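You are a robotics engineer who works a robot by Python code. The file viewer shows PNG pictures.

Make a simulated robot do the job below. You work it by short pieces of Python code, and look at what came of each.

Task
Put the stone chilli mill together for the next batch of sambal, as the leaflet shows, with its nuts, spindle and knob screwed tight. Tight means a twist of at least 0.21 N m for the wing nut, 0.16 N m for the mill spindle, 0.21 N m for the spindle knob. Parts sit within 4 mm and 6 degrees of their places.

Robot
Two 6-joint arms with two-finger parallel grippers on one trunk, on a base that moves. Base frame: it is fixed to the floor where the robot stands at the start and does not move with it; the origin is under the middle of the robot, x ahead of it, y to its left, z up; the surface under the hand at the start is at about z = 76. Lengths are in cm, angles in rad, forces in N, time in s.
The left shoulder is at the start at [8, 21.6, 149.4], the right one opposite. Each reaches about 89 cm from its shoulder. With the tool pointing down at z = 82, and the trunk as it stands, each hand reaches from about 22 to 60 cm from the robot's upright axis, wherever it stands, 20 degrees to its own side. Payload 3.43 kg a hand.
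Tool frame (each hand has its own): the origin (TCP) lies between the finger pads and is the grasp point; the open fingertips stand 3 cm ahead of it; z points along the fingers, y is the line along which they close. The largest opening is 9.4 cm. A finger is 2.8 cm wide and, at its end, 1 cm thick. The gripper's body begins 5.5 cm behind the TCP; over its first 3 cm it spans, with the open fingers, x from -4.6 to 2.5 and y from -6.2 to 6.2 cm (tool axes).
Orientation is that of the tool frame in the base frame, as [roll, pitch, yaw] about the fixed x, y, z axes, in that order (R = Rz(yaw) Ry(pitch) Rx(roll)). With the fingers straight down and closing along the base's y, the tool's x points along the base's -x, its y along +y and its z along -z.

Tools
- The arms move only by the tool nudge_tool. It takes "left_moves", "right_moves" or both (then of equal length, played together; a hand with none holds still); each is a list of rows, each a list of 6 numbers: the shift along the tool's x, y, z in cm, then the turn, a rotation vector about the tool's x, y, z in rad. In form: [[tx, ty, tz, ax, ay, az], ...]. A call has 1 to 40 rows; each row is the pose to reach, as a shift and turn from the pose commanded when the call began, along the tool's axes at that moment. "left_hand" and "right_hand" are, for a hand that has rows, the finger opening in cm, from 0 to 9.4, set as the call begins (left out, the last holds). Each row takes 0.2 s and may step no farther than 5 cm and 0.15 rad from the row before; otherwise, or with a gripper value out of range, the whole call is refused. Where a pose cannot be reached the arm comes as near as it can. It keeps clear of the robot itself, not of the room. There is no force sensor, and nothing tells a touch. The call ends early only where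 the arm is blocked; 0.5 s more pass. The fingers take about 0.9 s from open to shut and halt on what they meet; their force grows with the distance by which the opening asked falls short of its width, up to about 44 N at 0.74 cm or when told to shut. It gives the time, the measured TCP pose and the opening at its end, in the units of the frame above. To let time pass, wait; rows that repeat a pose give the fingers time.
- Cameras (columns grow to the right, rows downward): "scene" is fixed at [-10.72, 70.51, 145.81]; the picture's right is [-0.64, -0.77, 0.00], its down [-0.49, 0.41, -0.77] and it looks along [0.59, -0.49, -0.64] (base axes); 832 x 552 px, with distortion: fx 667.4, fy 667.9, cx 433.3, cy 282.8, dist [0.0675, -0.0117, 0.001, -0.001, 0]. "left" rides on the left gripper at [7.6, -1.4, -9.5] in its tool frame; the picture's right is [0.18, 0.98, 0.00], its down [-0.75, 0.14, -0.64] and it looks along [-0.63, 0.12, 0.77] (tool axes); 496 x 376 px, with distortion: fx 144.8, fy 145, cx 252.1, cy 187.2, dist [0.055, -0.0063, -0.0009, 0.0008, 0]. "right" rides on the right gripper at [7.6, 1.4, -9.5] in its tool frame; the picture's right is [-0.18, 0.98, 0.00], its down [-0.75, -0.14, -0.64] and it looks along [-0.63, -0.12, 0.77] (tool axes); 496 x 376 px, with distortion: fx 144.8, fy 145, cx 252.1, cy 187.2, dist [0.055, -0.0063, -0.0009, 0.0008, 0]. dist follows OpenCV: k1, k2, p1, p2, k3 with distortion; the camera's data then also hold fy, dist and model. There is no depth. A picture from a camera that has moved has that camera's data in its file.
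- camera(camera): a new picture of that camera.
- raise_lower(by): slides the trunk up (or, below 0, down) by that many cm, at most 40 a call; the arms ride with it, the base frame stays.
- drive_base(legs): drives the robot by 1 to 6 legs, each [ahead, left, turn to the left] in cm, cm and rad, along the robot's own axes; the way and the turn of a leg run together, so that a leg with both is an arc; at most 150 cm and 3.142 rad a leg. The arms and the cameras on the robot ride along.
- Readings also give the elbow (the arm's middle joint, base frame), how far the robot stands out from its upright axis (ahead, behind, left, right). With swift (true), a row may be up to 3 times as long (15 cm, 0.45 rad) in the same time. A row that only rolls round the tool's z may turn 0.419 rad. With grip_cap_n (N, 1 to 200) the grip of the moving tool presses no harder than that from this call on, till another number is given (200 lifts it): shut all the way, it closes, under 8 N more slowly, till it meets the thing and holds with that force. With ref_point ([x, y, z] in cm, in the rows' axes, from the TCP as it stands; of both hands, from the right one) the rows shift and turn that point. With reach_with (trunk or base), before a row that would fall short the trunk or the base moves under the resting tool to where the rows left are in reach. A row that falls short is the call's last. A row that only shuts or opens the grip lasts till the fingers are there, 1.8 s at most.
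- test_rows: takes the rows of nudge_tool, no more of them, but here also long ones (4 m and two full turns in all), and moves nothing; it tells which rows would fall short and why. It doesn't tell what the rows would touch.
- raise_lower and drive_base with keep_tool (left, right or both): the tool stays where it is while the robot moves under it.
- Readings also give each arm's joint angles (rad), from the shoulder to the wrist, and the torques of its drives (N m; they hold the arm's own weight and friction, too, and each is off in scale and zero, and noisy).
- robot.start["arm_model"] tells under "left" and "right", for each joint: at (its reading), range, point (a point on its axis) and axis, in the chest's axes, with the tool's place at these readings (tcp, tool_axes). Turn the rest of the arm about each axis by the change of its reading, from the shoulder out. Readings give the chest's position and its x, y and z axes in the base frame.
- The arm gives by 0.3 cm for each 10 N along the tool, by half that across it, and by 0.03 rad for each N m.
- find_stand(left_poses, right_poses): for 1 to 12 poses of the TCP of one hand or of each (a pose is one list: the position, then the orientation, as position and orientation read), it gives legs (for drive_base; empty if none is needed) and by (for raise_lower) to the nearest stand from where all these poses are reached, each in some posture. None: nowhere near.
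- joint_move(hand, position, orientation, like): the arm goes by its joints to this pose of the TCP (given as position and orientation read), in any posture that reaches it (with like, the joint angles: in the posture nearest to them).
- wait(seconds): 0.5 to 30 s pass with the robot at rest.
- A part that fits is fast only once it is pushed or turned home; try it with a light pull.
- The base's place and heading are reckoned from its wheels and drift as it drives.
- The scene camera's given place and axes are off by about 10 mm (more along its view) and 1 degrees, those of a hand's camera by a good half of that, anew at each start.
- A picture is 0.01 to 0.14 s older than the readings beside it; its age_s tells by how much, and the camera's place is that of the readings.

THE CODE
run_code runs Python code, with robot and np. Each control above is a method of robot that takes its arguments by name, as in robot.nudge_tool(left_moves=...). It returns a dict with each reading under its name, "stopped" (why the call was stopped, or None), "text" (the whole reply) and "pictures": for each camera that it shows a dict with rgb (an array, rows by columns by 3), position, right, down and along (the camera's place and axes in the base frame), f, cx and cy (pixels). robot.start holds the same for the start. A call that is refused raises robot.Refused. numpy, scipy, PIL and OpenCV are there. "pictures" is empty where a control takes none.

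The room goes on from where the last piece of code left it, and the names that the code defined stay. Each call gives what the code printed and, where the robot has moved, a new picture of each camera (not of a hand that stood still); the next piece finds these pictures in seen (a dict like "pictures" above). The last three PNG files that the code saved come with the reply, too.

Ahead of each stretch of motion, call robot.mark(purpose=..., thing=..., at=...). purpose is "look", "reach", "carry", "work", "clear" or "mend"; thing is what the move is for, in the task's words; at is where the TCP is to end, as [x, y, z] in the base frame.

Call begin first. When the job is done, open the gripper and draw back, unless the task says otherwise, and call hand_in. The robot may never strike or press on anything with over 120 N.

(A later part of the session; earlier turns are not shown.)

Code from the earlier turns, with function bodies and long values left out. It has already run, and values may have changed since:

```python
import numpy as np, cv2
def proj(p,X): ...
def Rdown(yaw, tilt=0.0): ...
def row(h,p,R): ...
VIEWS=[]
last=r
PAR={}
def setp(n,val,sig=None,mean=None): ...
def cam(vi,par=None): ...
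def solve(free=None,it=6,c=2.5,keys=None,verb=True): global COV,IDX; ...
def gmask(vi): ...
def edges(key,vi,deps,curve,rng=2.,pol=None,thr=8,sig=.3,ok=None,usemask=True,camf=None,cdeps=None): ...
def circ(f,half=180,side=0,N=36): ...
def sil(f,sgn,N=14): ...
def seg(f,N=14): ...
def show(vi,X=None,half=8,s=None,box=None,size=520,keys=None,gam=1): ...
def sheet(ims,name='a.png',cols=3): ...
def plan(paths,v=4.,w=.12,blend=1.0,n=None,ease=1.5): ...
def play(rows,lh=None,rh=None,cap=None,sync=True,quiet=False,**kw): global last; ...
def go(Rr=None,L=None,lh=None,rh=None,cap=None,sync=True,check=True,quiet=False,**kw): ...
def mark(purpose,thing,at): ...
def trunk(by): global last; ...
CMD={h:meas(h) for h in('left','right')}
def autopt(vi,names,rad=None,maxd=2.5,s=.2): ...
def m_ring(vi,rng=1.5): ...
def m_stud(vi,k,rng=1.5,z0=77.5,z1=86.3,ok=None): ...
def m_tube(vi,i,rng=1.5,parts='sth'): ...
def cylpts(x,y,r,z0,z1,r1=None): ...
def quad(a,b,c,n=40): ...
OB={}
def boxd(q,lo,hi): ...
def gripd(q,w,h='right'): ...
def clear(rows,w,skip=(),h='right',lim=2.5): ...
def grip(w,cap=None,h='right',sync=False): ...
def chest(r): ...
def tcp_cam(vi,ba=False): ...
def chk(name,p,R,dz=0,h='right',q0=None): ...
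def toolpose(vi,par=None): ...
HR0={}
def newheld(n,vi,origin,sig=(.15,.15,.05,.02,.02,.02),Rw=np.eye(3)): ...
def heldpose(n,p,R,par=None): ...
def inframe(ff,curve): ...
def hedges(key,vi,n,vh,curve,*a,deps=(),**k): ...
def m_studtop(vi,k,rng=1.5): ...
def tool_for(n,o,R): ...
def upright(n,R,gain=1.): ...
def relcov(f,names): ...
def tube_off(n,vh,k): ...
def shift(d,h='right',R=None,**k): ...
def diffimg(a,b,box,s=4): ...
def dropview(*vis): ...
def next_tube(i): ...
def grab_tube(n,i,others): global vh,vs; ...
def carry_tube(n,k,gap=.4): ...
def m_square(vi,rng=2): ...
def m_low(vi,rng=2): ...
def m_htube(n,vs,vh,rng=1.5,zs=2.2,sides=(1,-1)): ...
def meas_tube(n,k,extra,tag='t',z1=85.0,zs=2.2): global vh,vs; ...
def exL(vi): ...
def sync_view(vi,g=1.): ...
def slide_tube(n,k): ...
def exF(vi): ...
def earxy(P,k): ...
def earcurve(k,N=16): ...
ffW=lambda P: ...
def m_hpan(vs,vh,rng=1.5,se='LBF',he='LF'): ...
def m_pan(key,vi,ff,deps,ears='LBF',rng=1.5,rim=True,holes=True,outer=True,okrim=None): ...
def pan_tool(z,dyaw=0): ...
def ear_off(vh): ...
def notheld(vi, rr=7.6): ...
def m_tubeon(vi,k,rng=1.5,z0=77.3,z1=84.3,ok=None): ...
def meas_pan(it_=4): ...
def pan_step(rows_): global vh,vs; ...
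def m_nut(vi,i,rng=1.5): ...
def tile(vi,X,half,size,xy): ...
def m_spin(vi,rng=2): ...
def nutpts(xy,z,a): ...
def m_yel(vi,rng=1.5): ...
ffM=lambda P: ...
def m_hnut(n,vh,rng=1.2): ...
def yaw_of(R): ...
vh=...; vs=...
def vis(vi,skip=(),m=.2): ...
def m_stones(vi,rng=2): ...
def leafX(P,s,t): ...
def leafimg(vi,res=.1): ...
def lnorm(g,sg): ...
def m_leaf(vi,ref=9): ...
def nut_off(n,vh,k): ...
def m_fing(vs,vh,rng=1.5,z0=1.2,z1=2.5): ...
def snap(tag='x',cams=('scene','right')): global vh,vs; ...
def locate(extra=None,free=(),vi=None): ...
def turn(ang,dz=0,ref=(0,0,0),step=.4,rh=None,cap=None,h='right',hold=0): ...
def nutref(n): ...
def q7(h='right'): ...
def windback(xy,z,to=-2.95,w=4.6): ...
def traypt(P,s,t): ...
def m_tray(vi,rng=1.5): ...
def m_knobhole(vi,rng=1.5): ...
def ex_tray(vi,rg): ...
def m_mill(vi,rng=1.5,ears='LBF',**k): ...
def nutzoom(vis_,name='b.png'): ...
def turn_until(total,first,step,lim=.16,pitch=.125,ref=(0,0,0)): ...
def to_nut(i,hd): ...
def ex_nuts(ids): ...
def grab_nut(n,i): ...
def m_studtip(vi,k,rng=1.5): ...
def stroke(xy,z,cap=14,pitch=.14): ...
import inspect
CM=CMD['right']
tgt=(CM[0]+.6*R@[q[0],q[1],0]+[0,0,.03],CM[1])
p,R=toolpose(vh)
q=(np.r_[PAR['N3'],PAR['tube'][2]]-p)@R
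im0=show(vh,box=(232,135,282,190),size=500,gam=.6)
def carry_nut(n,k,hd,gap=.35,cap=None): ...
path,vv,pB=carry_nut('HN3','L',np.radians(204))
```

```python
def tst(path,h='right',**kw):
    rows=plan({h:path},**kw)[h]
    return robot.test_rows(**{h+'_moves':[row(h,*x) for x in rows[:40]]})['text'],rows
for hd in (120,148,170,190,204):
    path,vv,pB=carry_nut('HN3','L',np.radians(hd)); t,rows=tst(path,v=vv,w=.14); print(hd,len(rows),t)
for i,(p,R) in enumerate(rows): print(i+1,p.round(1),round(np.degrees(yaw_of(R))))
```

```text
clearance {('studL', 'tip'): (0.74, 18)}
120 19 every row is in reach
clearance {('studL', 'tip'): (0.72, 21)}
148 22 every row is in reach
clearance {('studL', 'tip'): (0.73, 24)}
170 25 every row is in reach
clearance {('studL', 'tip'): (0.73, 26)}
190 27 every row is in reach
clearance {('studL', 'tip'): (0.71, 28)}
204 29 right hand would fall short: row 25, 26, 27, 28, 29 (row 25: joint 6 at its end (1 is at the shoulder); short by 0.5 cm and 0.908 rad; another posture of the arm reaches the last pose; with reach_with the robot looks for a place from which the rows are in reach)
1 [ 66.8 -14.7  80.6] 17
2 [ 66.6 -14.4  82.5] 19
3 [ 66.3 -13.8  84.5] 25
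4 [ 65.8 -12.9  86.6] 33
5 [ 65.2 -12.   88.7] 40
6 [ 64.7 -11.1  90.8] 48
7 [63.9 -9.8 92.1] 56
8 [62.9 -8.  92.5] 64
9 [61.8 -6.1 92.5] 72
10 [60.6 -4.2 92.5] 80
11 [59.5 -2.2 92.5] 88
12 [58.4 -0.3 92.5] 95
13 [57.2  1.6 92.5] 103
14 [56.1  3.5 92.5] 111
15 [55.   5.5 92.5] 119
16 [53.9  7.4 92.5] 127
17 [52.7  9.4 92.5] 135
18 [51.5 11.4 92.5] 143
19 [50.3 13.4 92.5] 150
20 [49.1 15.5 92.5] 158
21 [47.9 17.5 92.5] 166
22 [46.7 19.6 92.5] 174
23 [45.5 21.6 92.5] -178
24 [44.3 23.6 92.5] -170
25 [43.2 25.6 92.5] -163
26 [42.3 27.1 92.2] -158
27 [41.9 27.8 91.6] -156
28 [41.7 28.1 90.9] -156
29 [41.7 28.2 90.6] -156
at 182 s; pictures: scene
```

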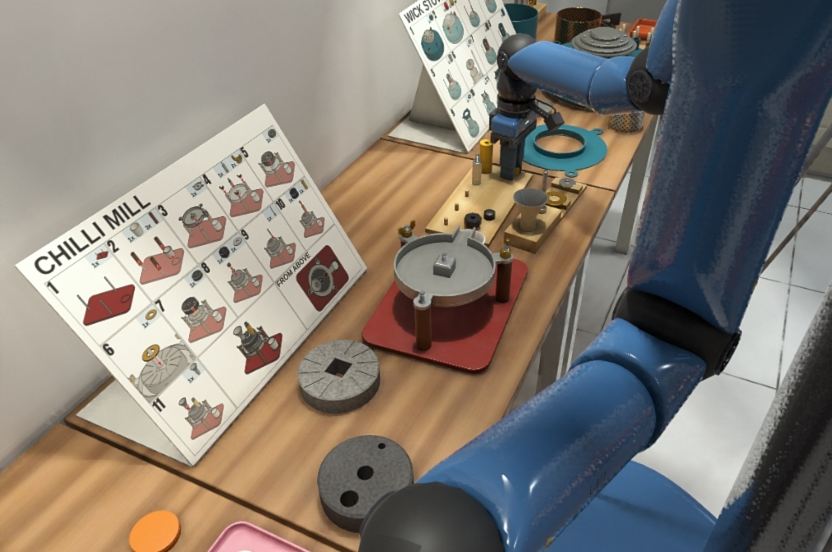

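```python
path,vv,pB=carry_nut('HN3','L',np.radians(190))
mark('carry','wing nut',pB)
r=go(path,v=vv,w=.14,sync=False,rh=0,cap=30)
assert r is not None
snap(); locate()
for it in range(2): m_hnut('HN3',vh); solve(['HN3','v%d'%vh],verb=False)
d=nut_off('HN3',vh,'L'); print(HR0['HN3']@PAR['HN3'][:3],PAR['HN3'][3:])
sheet([show(vh,box=(222,115,292,190),size=600,gam=.6),show(vh,box=(0,0,496,376),size=800)],'a.png',2)
```

```text
clearance {('studL', 'tip'): (0.73, 26)}
right t=187.4 at [41.87 28.28 91.07] W [49.9   7.94 91.07] err [0.19 0.1  0.47] [ 0.     0.001 -0.006] w 1.58 q [-0.707, 0.152, 0.0, 1.672, 0.002, -1.824, -2.166] tq [-0.66, 8.54, 0.23, 8.76, 0.11, -0.11, 0.0] chest [8.75, 7.38, 142.3]
views x {'scene': 144, 'right': 145}
nut bottom minus stud top [0.337 0.094 0.734] +- [0.036 0.024 0.047] v [-0.001 -0.     0.     0.058 -0.125  0.187] tool-cmd [0.338 0.075 0.387] [ 0.004  0.001 -0.006]
[-0.047  0.026  3.259] [-0.007  0.004  0.   ]
at 187 s; pictures: scene, right, a.png
```

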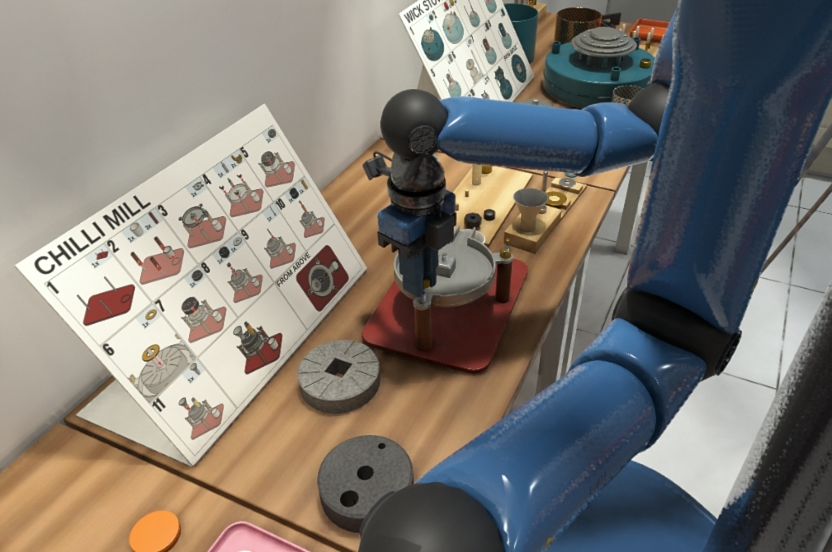

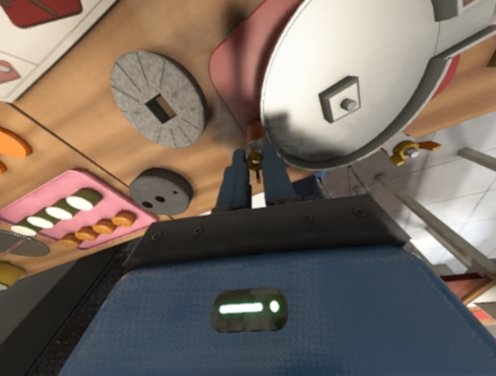

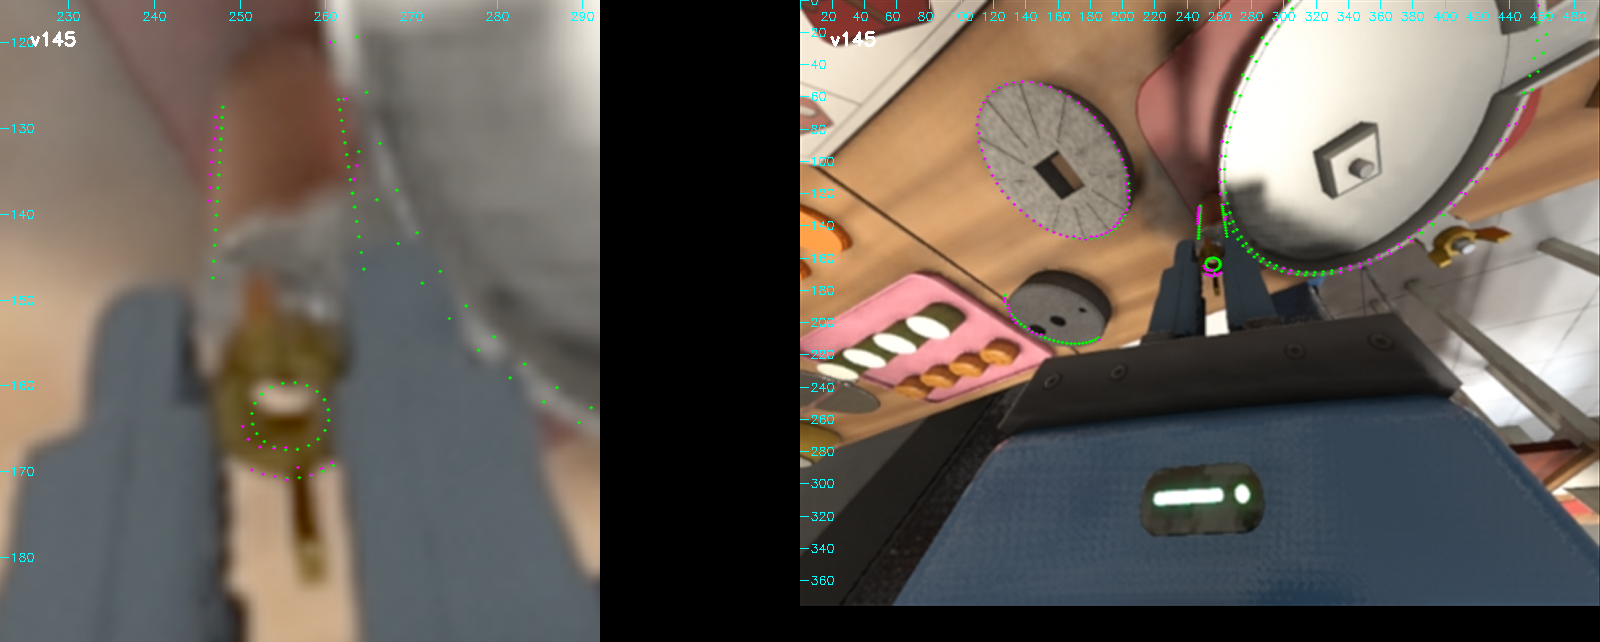

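```python
shift([-.26,-.08,-.38],n=2)
def meas_nut(n,k):
    snap(); locate()
    for it in range(2): m_hnut(n,vh); solve([n,'v%d'%vh],verb=False)
    d=nut_off(n,vh,k); print(HR0[n]@PAR[n][:3],PAR[n][3:])
    sheet([show(vh,box=(222,115,292,190),size=600,gam=.6),show(vs,np.r_[PAR['s'+k],87],half=4,size=600)],'a.png',2); return d
d=meas_nut('HN3','L')
```

```text
right t=188.2 at [41.51 28.19 90.64] W [49.53  8.01 90.64] err [0.09 0.09 0.42] [ 0.     0.001 -0.008] w 1.58 q [-0.712, 0.143, 0.0, 1.67, 0.002, -1.812, -2.159] tq [-1.11, 8.46, 0.3, 8.51, 0.01, -0.36, -0.01] chest [8.76, 7.38, 142.3]
views x {'scene': 146, 'right': 147}
nut bottom minus stud top [ 0.046 -0.051  0.255] +- [0.036 0.023 0.047] v [ 0.001  0.     0.    -0.024 -0.034  0.044] tool-cmd [0.303 0.001 0.288] [ 0.004  0.001 -0.006]
[-0.043  0.019  3.26 ] [-0.009  0.005  0.   ]
at 188 s; pictures: scene, right, a.png
```

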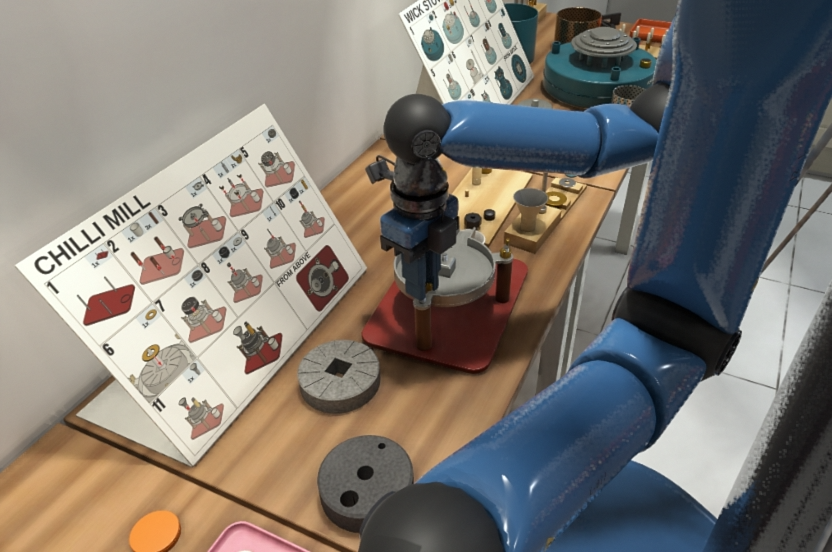

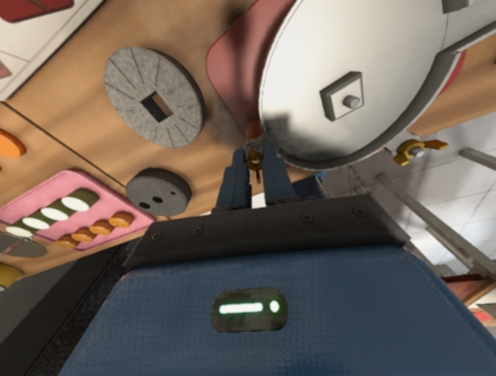

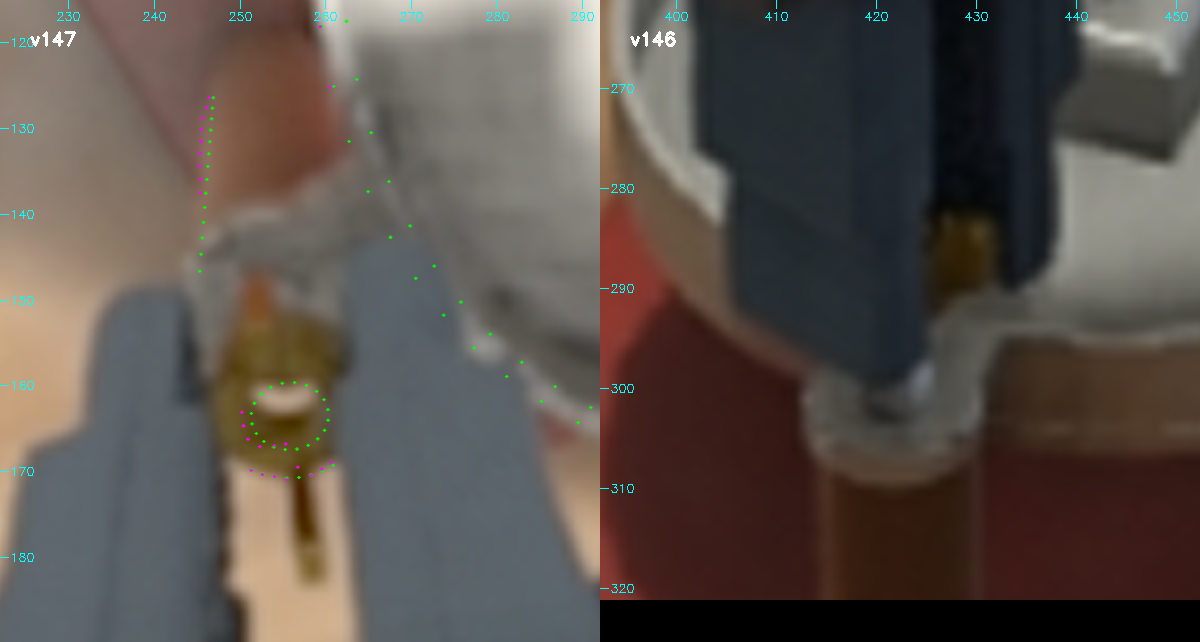

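```python
shift([-.03,.0,-.6],n=3)
d=meas_nut('HN3','L')
```

```text
right t=189.3 at [41.61 28.01 89.88] W [49.55  7.8  89.88] err [ 0.22 -0.09  0.26] [ 0.     0.001 -0.008] w 1.58 q [-0.712, 0.14, 0.0, 1.653, 0.002, -1.792, -2.161] tq [-1.16, 8.24, 0.23, 8.54, -0.11, -0.35, 0.02] chest [8.78, 7.39, 142.3]
views x {'scene': 148, 'right': 149}
nut bottom minus stud top [ 0.03  -0.055 -0.433] +- [0.036 0.023 0.046] v [-0.001 -0.001  0.     0.184 -0.122  0.062] tool-cmd [ 0.316 -0.017  0.199] [ 0.004  0.002 -0.006]
[-0.034  0.006  3.258] [-0.009  0.006 -0.   ]
at 189 s; pictures: scene, right, a.png
```

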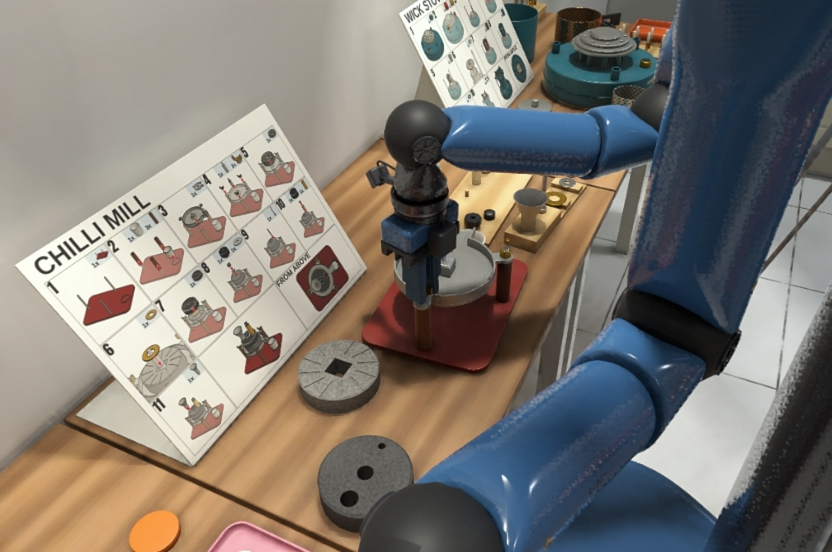

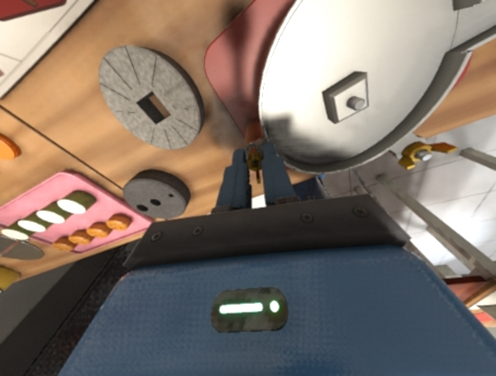

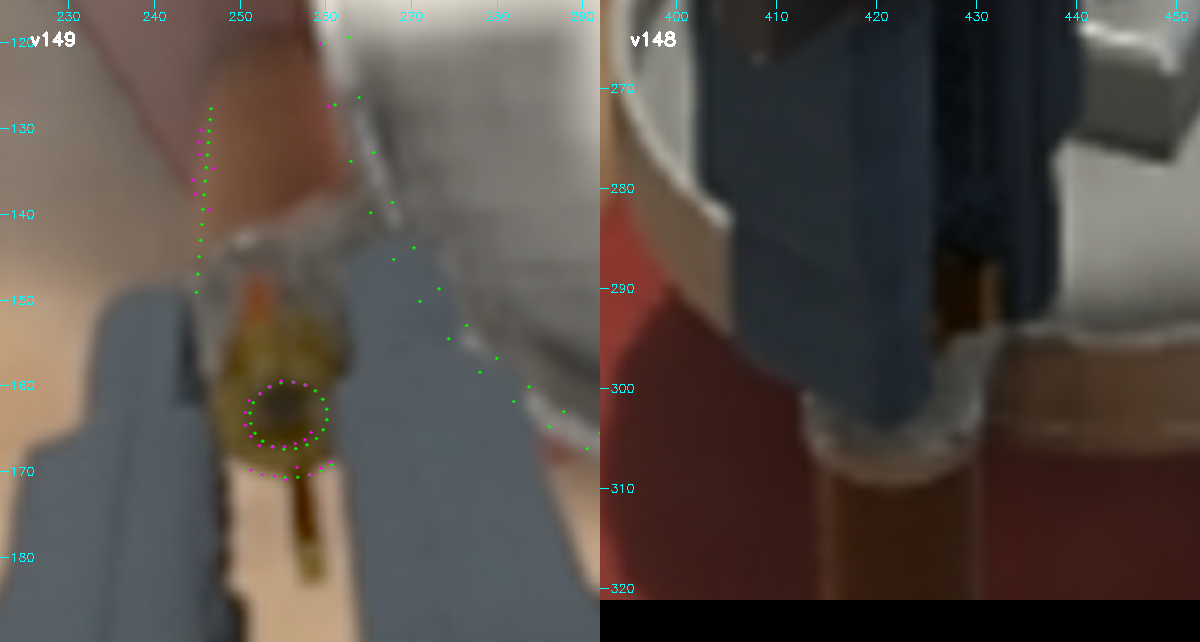

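```python
sync_view(vh,1.)
print(CMD['right'][0], PAR['sL'])
mark('work','wing nut',[*PAR['sL'],88.9])
shift([-.03,.02,-.92],n=3)
d=meas_nut('HN3','L')
```

```text
sync [ 0.32 -0.02  0.2 ] [ 0.004  0.002 -0.006]
[41.706 28.084 89.819] [41.636 28.141]
right t=190.0 at [41.66 28.23 88.97] W [49.69  7.98 88.97] err [-0.02  0.13  0.07] [-0.002  0.002 -0.002] w 1.59 q [-0.712, 0.14, 0.0, 1.63, 0.002, -1.766, -2.159] tq [-0.13, 7.65, 0.33, 6.23, -0.12, 0.22, -0.07] chest [8.73, 7.38, 142.31]
views x {'scene': 150, 'right': 151}
nut bottom minus stud top [ 0.012 -0.041 -1.138] +- [0.036 0.022 0.046] v [-0.    -0.001  0.     0.137 -0.038  0.033] tool-cmd [ 0.005 -0.007  0.212] [ 0.001 -0.    -0.001]
[-0.03   0.004  3.254] [-0.01   0.002  0.   ]
at 190 s; pictures: scene, right, a.png
```

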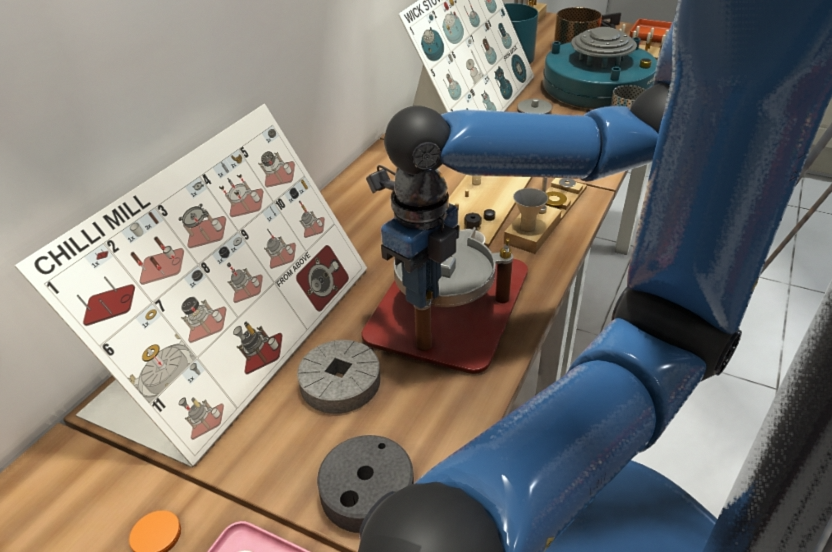

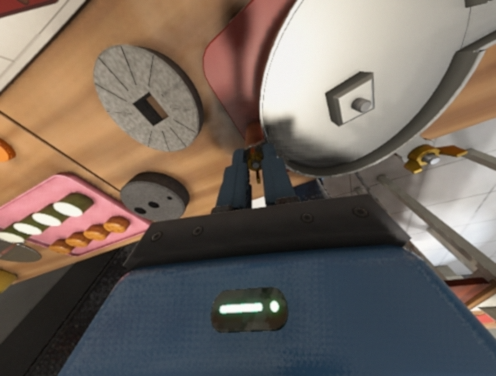

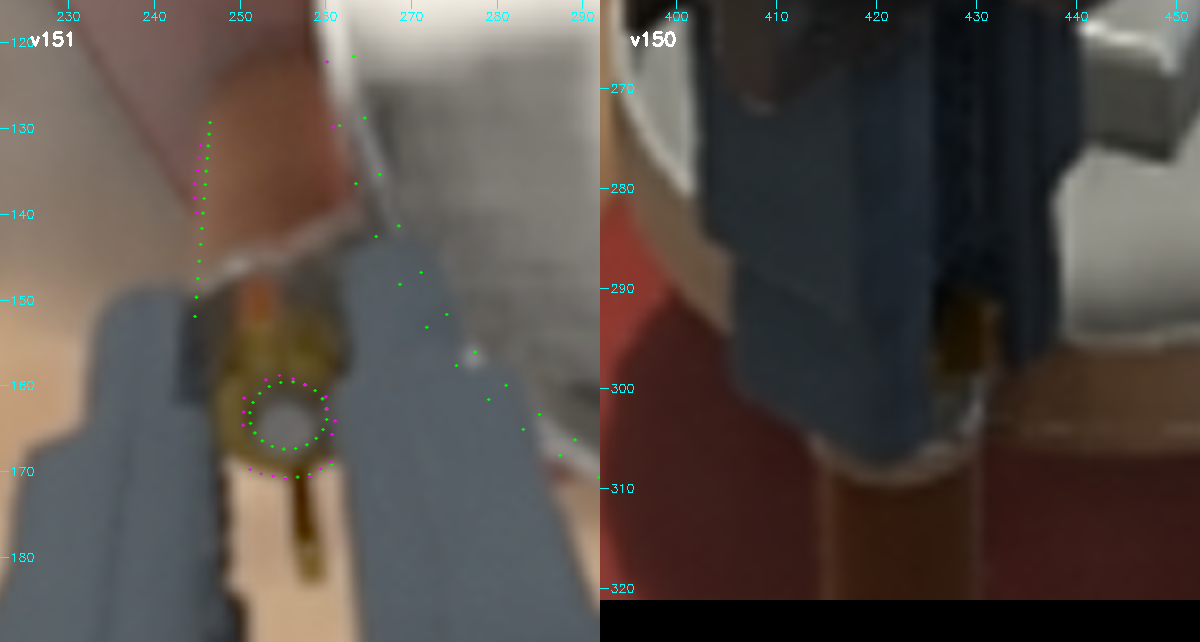

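```python
r=turn(2.95-q7(),.04,ref=nutref('HN3'),rh=0,cap=14)
XY=CMD['right'][0][:2].copy(); XY=.5*XY+.5*np.array([41.66,28.12]); print(XY)
snap(); v1=vh
r=stroke(XY,89.0)
snap(); nutzoom([151,v1,vh])
```

```text
right t=193.2 at [41.61 28.33 89.  ] W [49.68  8.09 89.  ] err [-0.04  0.2   0.14] [ 0.009  0.002 -0.001] w 1.52 q [-0.712, 0.136, 0.0, 1.63, 0.005, -1.758, 2.946] tq [0.75, 8.01, 0.27, 8.87, -0.34, -0.9, 0.02] chest [8.61, 7.44, 142.39]
[41.655 28.123]
views x {'scene': 152, 'right': 153}
right t=194.1 at [41.67 28.21 88.94] W [49.69  7.96 88.94] err [0.02 0.08 0.08] [ 0.007 -0.001 -0.004] w 4.63 q [-0.712, 0.136, 0.0, 1.63, 0.005, -1.758, 2.948] tq [-0.89, 8.84, 0.33, 8.08, 0.03, -0.24, -0.1] chest [8.64, 7.35, 142.27]
right t=197.6 at [41.54 28.41 89.02] W [49.65  8.19 89.02] err [-0.12  0.29  0.02] [-0.004 -0.     0.005] w 4.63 q [-0.714, 0.145, 0.0, 1.623, 0.0, -1.77, -2.957] tq [-0.91, 8.98, 0.13, 8.45, -0.04, -0.32, -0.02] chest [8.63, 7.34, 142.27]
right t=200.5 at [41.52 28.37 89.04] W [49.62  8.16 89.04] err [-0.14  0.25  0.04] [-0.001 -0.004 -0.004] w 1.52 q [-0.717, 0.143, 0.0, 1.627, -0.003, -1.766, -2.948] tq [-2.23, 8.49, 0.18, 8.46, 0.53, 0.17, 0.0] chest [8.67, 7.3, 142.27]
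right t=204.1 at [41.58 28.29 89.05] W [49.64  8.07 89.05] err [-0.07  0.17  0.18] [ 0.007  0.002 -0.004] w 1.52 q [-0.712, 0.14, 0.0, 1.627, 0.005, -1.759, 2.948] tq [-1.0, 8.74, 0.15, 7.6, -0.21, -0.18, 0.02] chest [8.62, 7.34, 142.27]
views x {'scene': 154, 'right': 155}
at 204 s; pictures: scene, right, b.png
```

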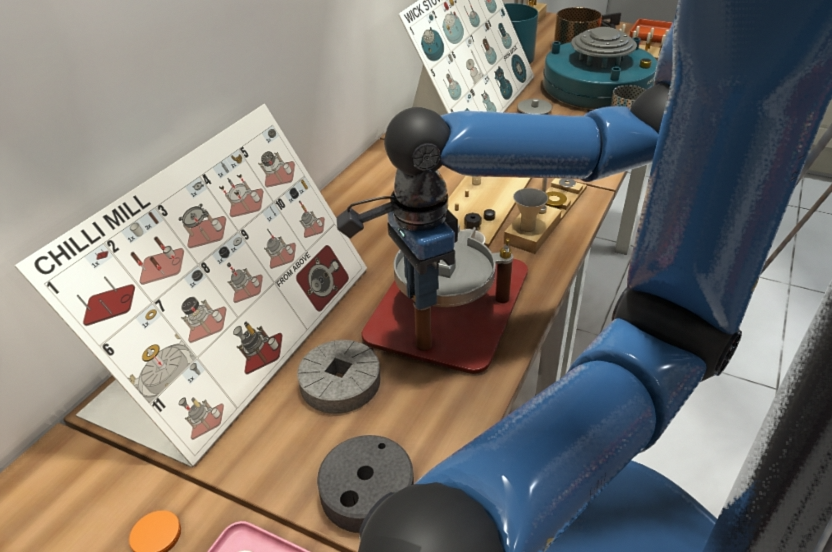

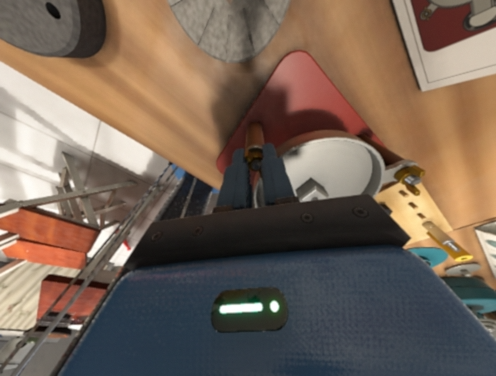

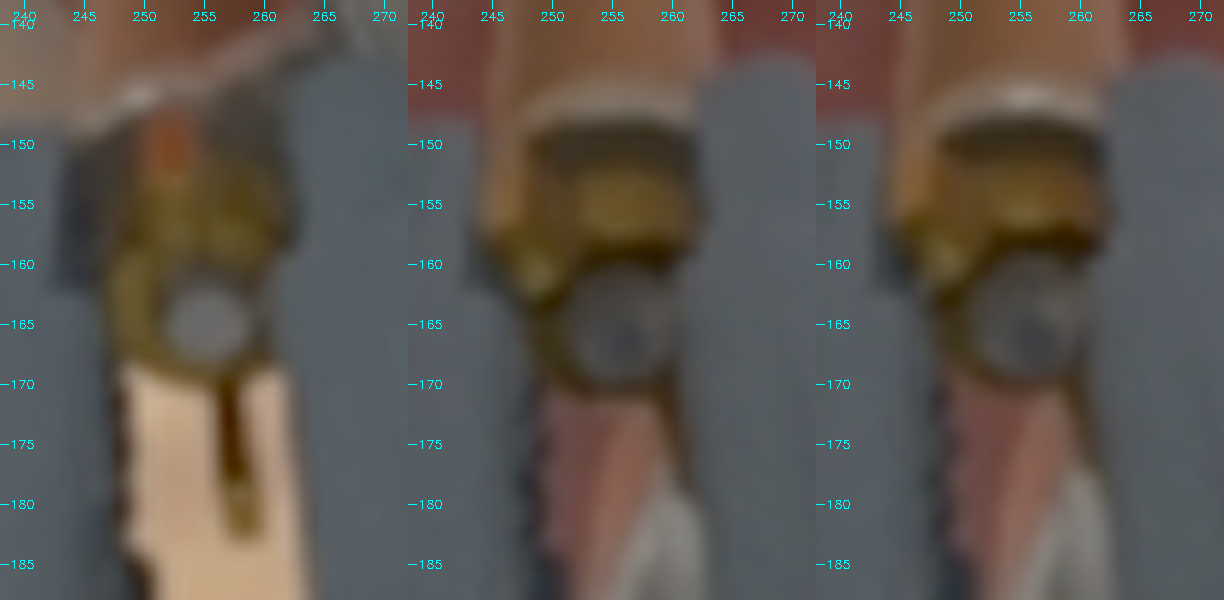

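```python
r=stroke(XY,88.8)
if r['right_joint torques'][6]<.17:
    windback(XY,88.68); grip(0,cap=14)
    turn_until(5.9,1.8,.9,lim=.17,pitch=.13)
```

```text
right t=204.9 at [41.59 28.3  89.02] W [49.65  8.07 89.02] err [-0.06  0.18  0.15] [ 0.004 -0.001 -0.005] w 4.64 q [-0.712, 0.14, 0.0, 1.627, 0.005, -1.759, 2.95] tq [-0.9, 8.73, 0.16, 8.2, 0.05, -0.2, -0.04] chest [8.64, 7.34, 142.27]
right t=208.6 at [41.52 28.18 88.82] W [49.54  7.99 88.82] err [-0.14  0.06  0.02] [ 0.006 -0.001  0.005] w 4.64 q [-0.716, 0.134, 0.0, 1.628, 0.003, -1.756, -2.955] tq [-0.09, 8.99, 0.21, 7.79, 0.01, -0.07, 0.04] chest [8.63, 7.33, 142.27]
right t=211.3 at [41.54 28.24 88.89] W [49.58  8.04 88.89] err [-0.12  0.12  0.09] [ 0.001 -0.007 -0.003] w 1.51 q [-0.716, 0.138, 0.0, 1.625, -0.002, -1.758, -2.951] tq [-2.63, 9.05, 0.24, 7.91, 0.68, 0.06, 0.09] chest [8.66, 7.3, 142.27]
right t=215.4 at [41.59 28.14 88.76] W [49.59  7.93 88.76] err [-0.06  0.02  0.09] [ 0.002  0.001 -0.001] w 1.51 q [-0.714, 0.138, 0.0, 1.623, 0.003, -1.758, 2.946] tq [-0.58, 10.05, 0.3, 11.18, -0.06, -0.26, -0.1] chest [8.66, 7.35, 142.27]
right t=217.0 at [41.6  28.16 88.8 ] W [49.6   7.94 88.8 ] err [-0.05  0.04  0.13] [ 0.002  0.001 -0.001] w 4.63 q [-0.712, 0.138, 0.0, 1.623, 0.003, -1.758, 2.946] tq [-0.69, 8.73, 0.19, 8.08, 0.01, -0.13, -0.01] chest [8.64, 7.34, 142.27]
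right t=220.7 at [41.6  28.28 88.9 ] W [49.65  8.05 88.9 ] err [-0.06  0.16  0.22] [0.    0.    0.006] w 4.63 q [-0.71, 0.14, 0.0, 1.621, 0.003, -1.758, -2.957] tq [-0.87, 8.53, 0.17, 7.71, 0.09, -0.08, 0.04] chest [8.64, 7.34, 142.27]
right t=223.6 at [41.57 28.32 88.87] W [49.64  8.1  88.87] err [-0.09  0.2   0.19] [ 0.  0. -0.] w 1.51 q [-0.712, 0.141, 0.0, 1.618, 0.003, -1.758, -2.95] tq [-0.89, 8.45, 0.11, 8.11, -0.19, -0.27, 0.02] chest [8.63, 7.32, 142.27]
right t=225.2 at [41.71 28.26 88.76] W [49.75  7.98 88.76] err [0.05 0.14 0.12] [-0.005 -0.002  0.003] w 1.52 q [-0.716, 0.138, 0.0, 1.621, -0.003, -1.759, -1.152] tq [-2.0, 9.0, 0.34, 9.31, 0.67, 0.07, 0.33] chest [8.61, 7.29, 142.31]
turned 1.8
at 225 s; pictures: scene, right
```

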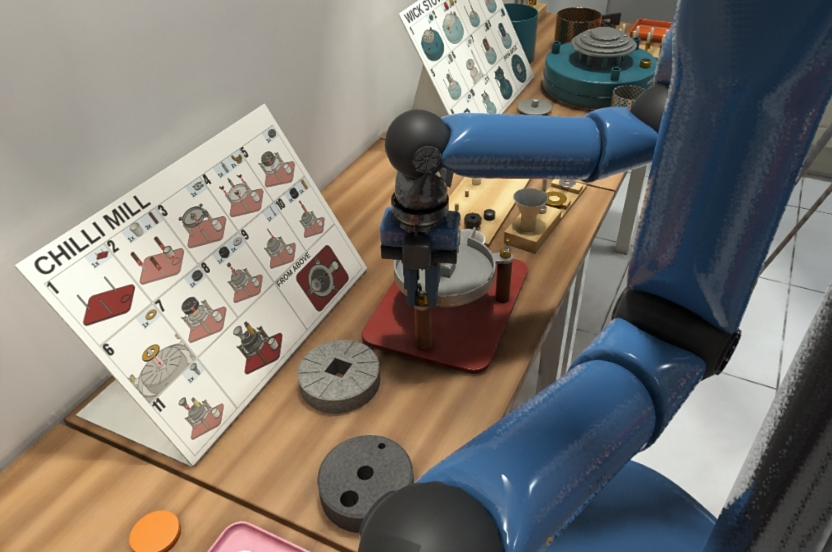

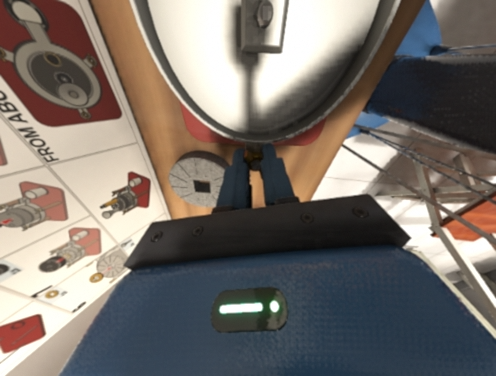

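```python
r=turn(.1)
snap(); locate()
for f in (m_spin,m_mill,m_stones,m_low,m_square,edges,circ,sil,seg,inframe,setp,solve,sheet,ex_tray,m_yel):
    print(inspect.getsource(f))
print({k:v for k,v in PAR.items() if not k.startswith('v')})
```

```text
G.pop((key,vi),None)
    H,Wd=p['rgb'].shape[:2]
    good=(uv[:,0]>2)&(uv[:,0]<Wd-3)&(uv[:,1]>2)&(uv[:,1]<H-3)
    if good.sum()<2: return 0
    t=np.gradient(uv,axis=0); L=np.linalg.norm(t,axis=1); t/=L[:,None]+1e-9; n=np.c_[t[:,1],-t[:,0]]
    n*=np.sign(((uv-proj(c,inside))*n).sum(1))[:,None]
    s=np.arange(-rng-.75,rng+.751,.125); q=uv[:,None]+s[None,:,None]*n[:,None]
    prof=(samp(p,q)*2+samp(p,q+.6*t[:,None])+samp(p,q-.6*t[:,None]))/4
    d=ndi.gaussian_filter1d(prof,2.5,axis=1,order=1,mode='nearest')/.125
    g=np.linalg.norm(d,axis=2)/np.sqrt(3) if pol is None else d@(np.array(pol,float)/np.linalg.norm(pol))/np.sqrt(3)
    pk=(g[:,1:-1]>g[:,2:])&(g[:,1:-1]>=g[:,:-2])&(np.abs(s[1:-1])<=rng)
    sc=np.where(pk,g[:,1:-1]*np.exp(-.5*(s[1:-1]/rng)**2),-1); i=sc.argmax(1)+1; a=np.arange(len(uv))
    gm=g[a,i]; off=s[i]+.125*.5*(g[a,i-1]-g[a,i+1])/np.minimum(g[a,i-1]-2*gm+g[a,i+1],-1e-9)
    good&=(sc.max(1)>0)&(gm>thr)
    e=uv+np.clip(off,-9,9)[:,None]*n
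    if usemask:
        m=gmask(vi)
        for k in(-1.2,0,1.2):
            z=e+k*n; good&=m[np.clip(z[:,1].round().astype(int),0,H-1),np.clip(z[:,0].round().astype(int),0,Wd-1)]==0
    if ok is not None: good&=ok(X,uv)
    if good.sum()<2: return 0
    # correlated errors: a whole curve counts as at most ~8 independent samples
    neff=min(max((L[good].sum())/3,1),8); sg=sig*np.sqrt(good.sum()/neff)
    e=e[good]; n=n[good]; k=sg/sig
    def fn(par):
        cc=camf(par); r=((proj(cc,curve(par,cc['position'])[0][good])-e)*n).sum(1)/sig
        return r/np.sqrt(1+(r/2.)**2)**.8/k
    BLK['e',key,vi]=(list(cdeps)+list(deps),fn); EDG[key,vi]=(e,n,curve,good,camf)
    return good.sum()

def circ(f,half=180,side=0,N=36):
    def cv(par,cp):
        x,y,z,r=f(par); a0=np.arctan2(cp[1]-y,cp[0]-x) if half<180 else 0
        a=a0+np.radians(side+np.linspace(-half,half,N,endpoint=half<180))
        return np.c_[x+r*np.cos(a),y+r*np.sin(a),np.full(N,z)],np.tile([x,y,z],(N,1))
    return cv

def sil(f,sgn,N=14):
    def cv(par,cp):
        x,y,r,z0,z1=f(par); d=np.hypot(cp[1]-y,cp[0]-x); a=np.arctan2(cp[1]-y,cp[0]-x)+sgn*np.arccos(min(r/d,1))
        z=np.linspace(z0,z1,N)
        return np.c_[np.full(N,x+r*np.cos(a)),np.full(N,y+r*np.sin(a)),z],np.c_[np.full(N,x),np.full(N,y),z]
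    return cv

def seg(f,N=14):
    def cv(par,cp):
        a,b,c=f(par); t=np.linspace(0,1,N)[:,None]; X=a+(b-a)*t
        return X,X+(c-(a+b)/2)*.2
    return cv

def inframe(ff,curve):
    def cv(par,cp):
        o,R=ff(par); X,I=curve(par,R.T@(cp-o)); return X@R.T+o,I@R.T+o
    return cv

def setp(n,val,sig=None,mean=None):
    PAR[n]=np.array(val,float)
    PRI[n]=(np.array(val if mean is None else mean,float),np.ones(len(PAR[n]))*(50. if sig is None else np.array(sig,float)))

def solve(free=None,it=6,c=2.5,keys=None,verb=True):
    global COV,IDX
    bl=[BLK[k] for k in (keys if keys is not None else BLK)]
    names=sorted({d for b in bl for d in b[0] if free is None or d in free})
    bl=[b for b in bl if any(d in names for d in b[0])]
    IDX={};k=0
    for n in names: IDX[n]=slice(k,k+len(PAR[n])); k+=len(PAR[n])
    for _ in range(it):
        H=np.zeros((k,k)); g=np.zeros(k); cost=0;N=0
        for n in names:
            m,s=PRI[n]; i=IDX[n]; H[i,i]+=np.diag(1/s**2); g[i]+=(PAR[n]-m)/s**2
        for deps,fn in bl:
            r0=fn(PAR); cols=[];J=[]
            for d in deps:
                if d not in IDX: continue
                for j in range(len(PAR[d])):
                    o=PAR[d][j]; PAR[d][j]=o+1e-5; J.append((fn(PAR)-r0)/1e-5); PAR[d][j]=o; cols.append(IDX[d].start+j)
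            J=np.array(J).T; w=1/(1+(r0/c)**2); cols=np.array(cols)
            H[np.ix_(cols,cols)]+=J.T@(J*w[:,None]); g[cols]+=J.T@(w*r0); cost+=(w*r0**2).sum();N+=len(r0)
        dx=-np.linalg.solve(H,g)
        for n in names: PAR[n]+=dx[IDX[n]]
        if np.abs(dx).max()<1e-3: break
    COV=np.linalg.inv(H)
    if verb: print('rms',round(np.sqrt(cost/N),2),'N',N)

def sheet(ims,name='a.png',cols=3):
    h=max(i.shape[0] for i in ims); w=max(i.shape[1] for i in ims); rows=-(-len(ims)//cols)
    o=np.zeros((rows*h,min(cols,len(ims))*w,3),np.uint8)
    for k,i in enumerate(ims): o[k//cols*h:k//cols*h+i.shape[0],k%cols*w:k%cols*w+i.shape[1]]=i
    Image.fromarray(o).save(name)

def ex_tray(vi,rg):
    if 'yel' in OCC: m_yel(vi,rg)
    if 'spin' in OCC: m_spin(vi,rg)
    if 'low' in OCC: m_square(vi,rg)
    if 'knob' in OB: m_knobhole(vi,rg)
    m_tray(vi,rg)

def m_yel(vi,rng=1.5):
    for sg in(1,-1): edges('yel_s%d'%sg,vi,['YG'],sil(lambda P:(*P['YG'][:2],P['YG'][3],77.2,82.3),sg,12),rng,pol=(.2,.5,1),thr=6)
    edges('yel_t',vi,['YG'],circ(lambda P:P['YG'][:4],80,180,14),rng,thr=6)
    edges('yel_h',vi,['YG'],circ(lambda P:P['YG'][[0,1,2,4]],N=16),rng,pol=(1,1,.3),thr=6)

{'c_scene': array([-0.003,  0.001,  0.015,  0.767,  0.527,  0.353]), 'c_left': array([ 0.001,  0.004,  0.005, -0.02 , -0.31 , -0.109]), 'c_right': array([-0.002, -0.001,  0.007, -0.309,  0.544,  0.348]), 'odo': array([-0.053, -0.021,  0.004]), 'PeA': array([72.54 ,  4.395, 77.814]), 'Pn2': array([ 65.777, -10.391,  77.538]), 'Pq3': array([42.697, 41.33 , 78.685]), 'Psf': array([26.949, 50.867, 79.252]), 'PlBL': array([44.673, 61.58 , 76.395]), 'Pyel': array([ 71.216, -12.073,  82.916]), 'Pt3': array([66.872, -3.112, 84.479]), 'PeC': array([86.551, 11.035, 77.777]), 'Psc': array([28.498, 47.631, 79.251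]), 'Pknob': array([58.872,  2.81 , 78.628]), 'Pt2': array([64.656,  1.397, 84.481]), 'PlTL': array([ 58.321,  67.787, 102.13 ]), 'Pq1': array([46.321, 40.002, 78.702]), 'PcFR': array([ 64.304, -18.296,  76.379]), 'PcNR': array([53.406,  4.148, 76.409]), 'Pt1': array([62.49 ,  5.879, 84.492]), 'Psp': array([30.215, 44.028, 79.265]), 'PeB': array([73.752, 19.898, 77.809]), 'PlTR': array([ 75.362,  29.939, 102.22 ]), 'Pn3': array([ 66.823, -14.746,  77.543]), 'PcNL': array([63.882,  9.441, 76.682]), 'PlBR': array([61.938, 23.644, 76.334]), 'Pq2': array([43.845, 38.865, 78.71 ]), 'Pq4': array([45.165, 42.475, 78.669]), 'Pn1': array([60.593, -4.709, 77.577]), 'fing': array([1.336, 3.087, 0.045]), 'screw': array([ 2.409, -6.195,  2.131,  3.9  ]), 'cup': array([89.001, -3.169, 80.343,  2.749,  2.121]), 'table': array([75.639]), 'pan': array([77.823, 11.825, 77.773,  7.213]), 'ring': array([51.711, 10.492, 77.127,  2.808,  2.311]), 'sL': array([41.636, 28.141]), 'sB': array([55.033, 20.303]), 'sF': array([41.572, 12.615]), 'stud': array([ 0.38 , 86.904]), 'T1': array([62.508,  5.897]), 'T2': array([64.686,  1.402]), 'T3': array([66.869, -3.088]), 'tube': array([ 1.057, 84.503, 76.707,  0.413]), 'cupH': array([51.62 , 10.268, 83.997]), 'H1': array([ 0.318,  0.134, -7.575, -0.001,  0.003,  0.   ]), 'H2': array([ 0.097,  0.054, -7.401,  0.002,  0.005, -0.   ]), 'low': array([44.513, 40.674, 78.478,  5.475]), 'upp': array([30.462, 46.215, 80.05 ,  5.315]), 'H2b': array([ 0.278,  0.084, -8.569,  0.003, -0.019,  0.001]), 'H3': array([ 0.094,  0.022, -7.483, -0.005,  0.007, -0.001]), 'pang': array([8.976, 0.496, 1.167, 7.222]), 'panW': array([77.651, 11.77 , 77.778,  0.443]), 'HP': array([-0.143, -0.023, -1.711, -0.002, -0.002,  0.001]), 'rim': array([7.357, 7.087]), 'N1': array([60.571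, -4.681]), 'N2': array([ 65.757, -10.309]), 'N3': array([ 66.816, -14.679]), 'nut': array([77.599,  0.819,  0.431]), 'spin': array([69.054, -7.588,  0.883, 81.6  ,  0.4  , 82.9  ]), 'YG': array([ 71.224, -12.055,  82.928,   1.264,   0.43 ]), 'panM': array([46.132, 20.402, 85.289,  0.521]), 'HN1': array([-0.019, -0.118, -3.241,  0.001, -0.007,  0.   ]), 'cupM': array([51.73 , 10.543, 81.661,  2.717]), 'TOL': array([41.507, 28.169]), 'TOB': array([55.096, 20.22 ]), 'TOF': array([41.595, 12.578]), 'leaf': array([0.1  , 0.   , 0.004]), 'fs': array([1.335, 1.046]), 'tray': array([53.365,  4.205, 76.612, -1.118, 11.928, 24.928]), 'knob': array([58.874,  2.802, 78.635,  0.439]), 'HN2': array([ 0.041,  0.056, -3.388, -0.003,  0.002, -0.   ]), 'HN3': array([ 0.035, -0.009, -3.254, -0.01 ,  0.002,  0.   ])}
at 226 s; pictures: scene, right
```

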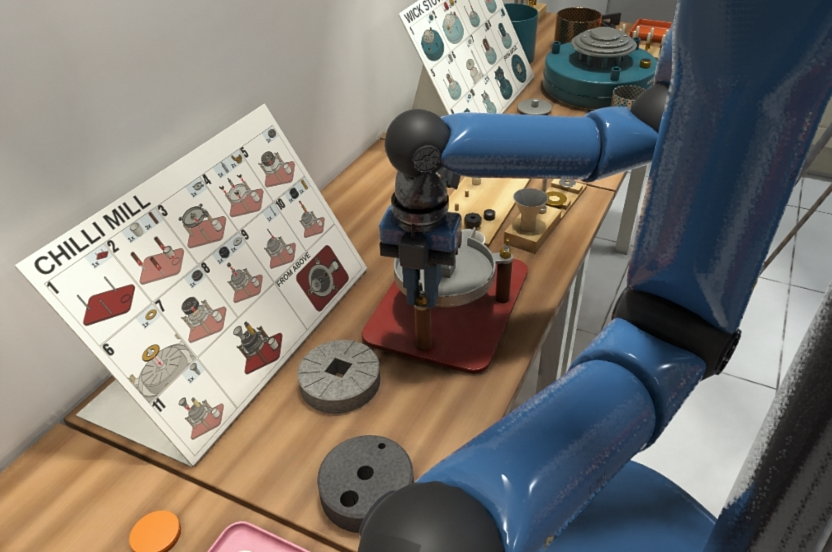

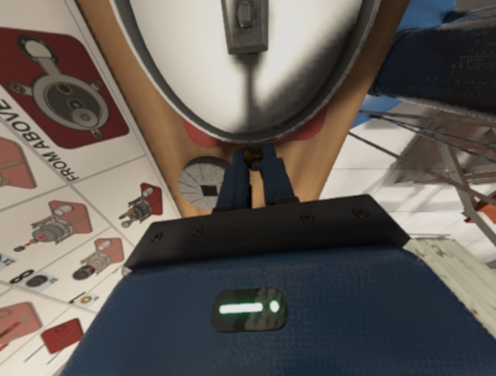

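```python
print(last['right_joint torques'], vh)
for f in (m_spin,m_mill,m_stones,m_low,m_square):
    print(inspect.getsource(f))
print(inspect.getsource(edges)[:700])
def seeing(X,cams=('right','left'),maxd=30):
    out=[]
    for vi,p in enumerate(VIEWS) if isinstance(VIEWS,list) else VIEWS.items():
        if p['cam'] not in cams: continue
        c=cam(vi); d=np.array(X)-c['position']
        if d@c['R'][:,2]<.35*np.linalg.norm(d) or np.linalg.norm(d)>maxd: continue
        uv=proj(c,np.array(X,float))
        if 5<uv[0]<490 and 5<uv[1]<370 and gmask(vi)[int(uv[1]),int(uv[0])]==0: out.append((vi,round(float(np.linalg.norm(d)),1)))
    return out
sp=seeing([69.05,-7.59,80]); print(sp); print(seeing([46.13,20.4,86.5],maxd=22))
sheet([show(v,[69.05,-7.59,80],half=4.5,size=380,keys=['zz']) for v,d in sorted(sp,key=lambda x:x[1])[:10]]+[show(136,[69.05,-7.59,80],half=4.5,size=380,keys=['zz'])],'a.png',4)
```

```text
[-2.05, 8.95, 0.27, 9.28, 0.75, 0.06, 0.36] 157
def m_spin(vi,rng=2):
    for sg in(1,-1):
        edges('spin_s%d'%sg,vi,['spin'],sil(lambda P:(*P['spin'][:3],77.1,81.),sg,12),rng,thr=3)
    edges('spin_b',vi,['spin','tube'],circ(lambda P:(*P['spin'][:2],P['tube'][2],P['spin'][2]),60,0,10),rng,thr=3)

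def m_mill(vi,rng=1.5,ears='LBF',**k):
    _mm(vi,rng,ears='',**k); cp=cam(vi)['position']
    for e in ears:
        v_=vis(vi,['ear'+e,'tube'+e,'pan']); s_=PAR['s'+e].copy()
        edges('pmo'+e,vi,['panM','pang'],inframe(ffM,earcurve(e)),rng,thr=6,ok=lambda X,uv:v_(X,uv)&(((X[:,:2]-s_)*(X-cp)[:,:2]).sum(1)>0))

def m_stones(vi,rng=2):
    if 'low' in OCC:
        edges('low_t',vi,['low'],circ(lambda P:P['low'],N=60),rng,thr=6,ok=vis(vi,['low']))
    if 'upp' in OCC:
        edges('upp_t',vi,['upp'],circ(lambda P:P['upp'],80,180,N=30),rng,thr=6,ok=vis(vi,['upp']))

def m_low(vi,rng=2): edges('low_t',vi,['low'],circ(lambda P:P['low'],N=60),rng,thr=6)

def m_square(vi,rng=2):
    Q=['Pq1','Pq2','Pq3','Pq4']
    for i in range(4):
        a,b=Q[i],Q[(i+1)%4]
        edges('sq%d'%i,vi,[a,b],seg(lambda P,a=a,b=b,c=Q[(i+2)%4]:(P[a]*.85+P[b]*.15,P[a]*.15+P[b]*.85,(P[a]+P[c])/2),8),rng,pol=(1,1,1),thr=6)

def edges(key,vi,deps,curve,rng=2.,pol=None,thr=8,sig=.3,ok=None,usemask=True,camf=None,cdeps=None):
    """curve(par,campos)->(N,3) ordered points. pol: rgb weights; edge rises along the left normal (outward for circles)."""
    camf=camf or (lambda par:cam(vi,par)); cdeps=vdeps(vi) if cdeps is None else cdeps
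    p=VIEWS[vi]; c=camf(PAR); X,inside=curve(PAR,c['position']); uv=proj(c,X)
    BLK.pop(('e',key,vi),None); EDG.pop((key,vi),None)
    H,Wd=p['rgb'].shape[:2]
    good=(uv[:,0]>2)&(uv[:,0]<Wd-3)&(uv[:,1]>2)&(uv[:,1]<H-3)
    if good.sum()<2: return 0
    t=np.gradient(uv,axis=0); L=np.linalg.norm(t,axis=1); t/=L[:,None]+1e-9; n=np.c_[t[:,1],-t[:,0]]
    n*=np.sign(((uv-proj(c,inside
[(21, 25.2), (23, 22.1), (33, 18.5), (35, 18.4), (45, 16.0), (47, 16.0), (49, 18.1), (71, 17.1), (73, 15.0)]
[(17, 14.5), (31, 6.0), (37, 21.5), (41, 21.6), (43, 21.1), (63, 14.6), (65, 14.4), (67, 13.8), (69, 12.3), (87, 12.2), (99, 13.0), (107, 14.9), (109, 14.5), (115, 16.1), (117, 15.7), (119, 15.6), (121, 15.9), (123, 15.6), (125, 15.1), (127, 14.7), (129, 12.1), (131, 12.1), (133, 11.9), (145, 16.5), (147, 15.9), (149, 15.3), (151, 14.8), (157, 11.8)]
at 226 s; pictures: a.png
```

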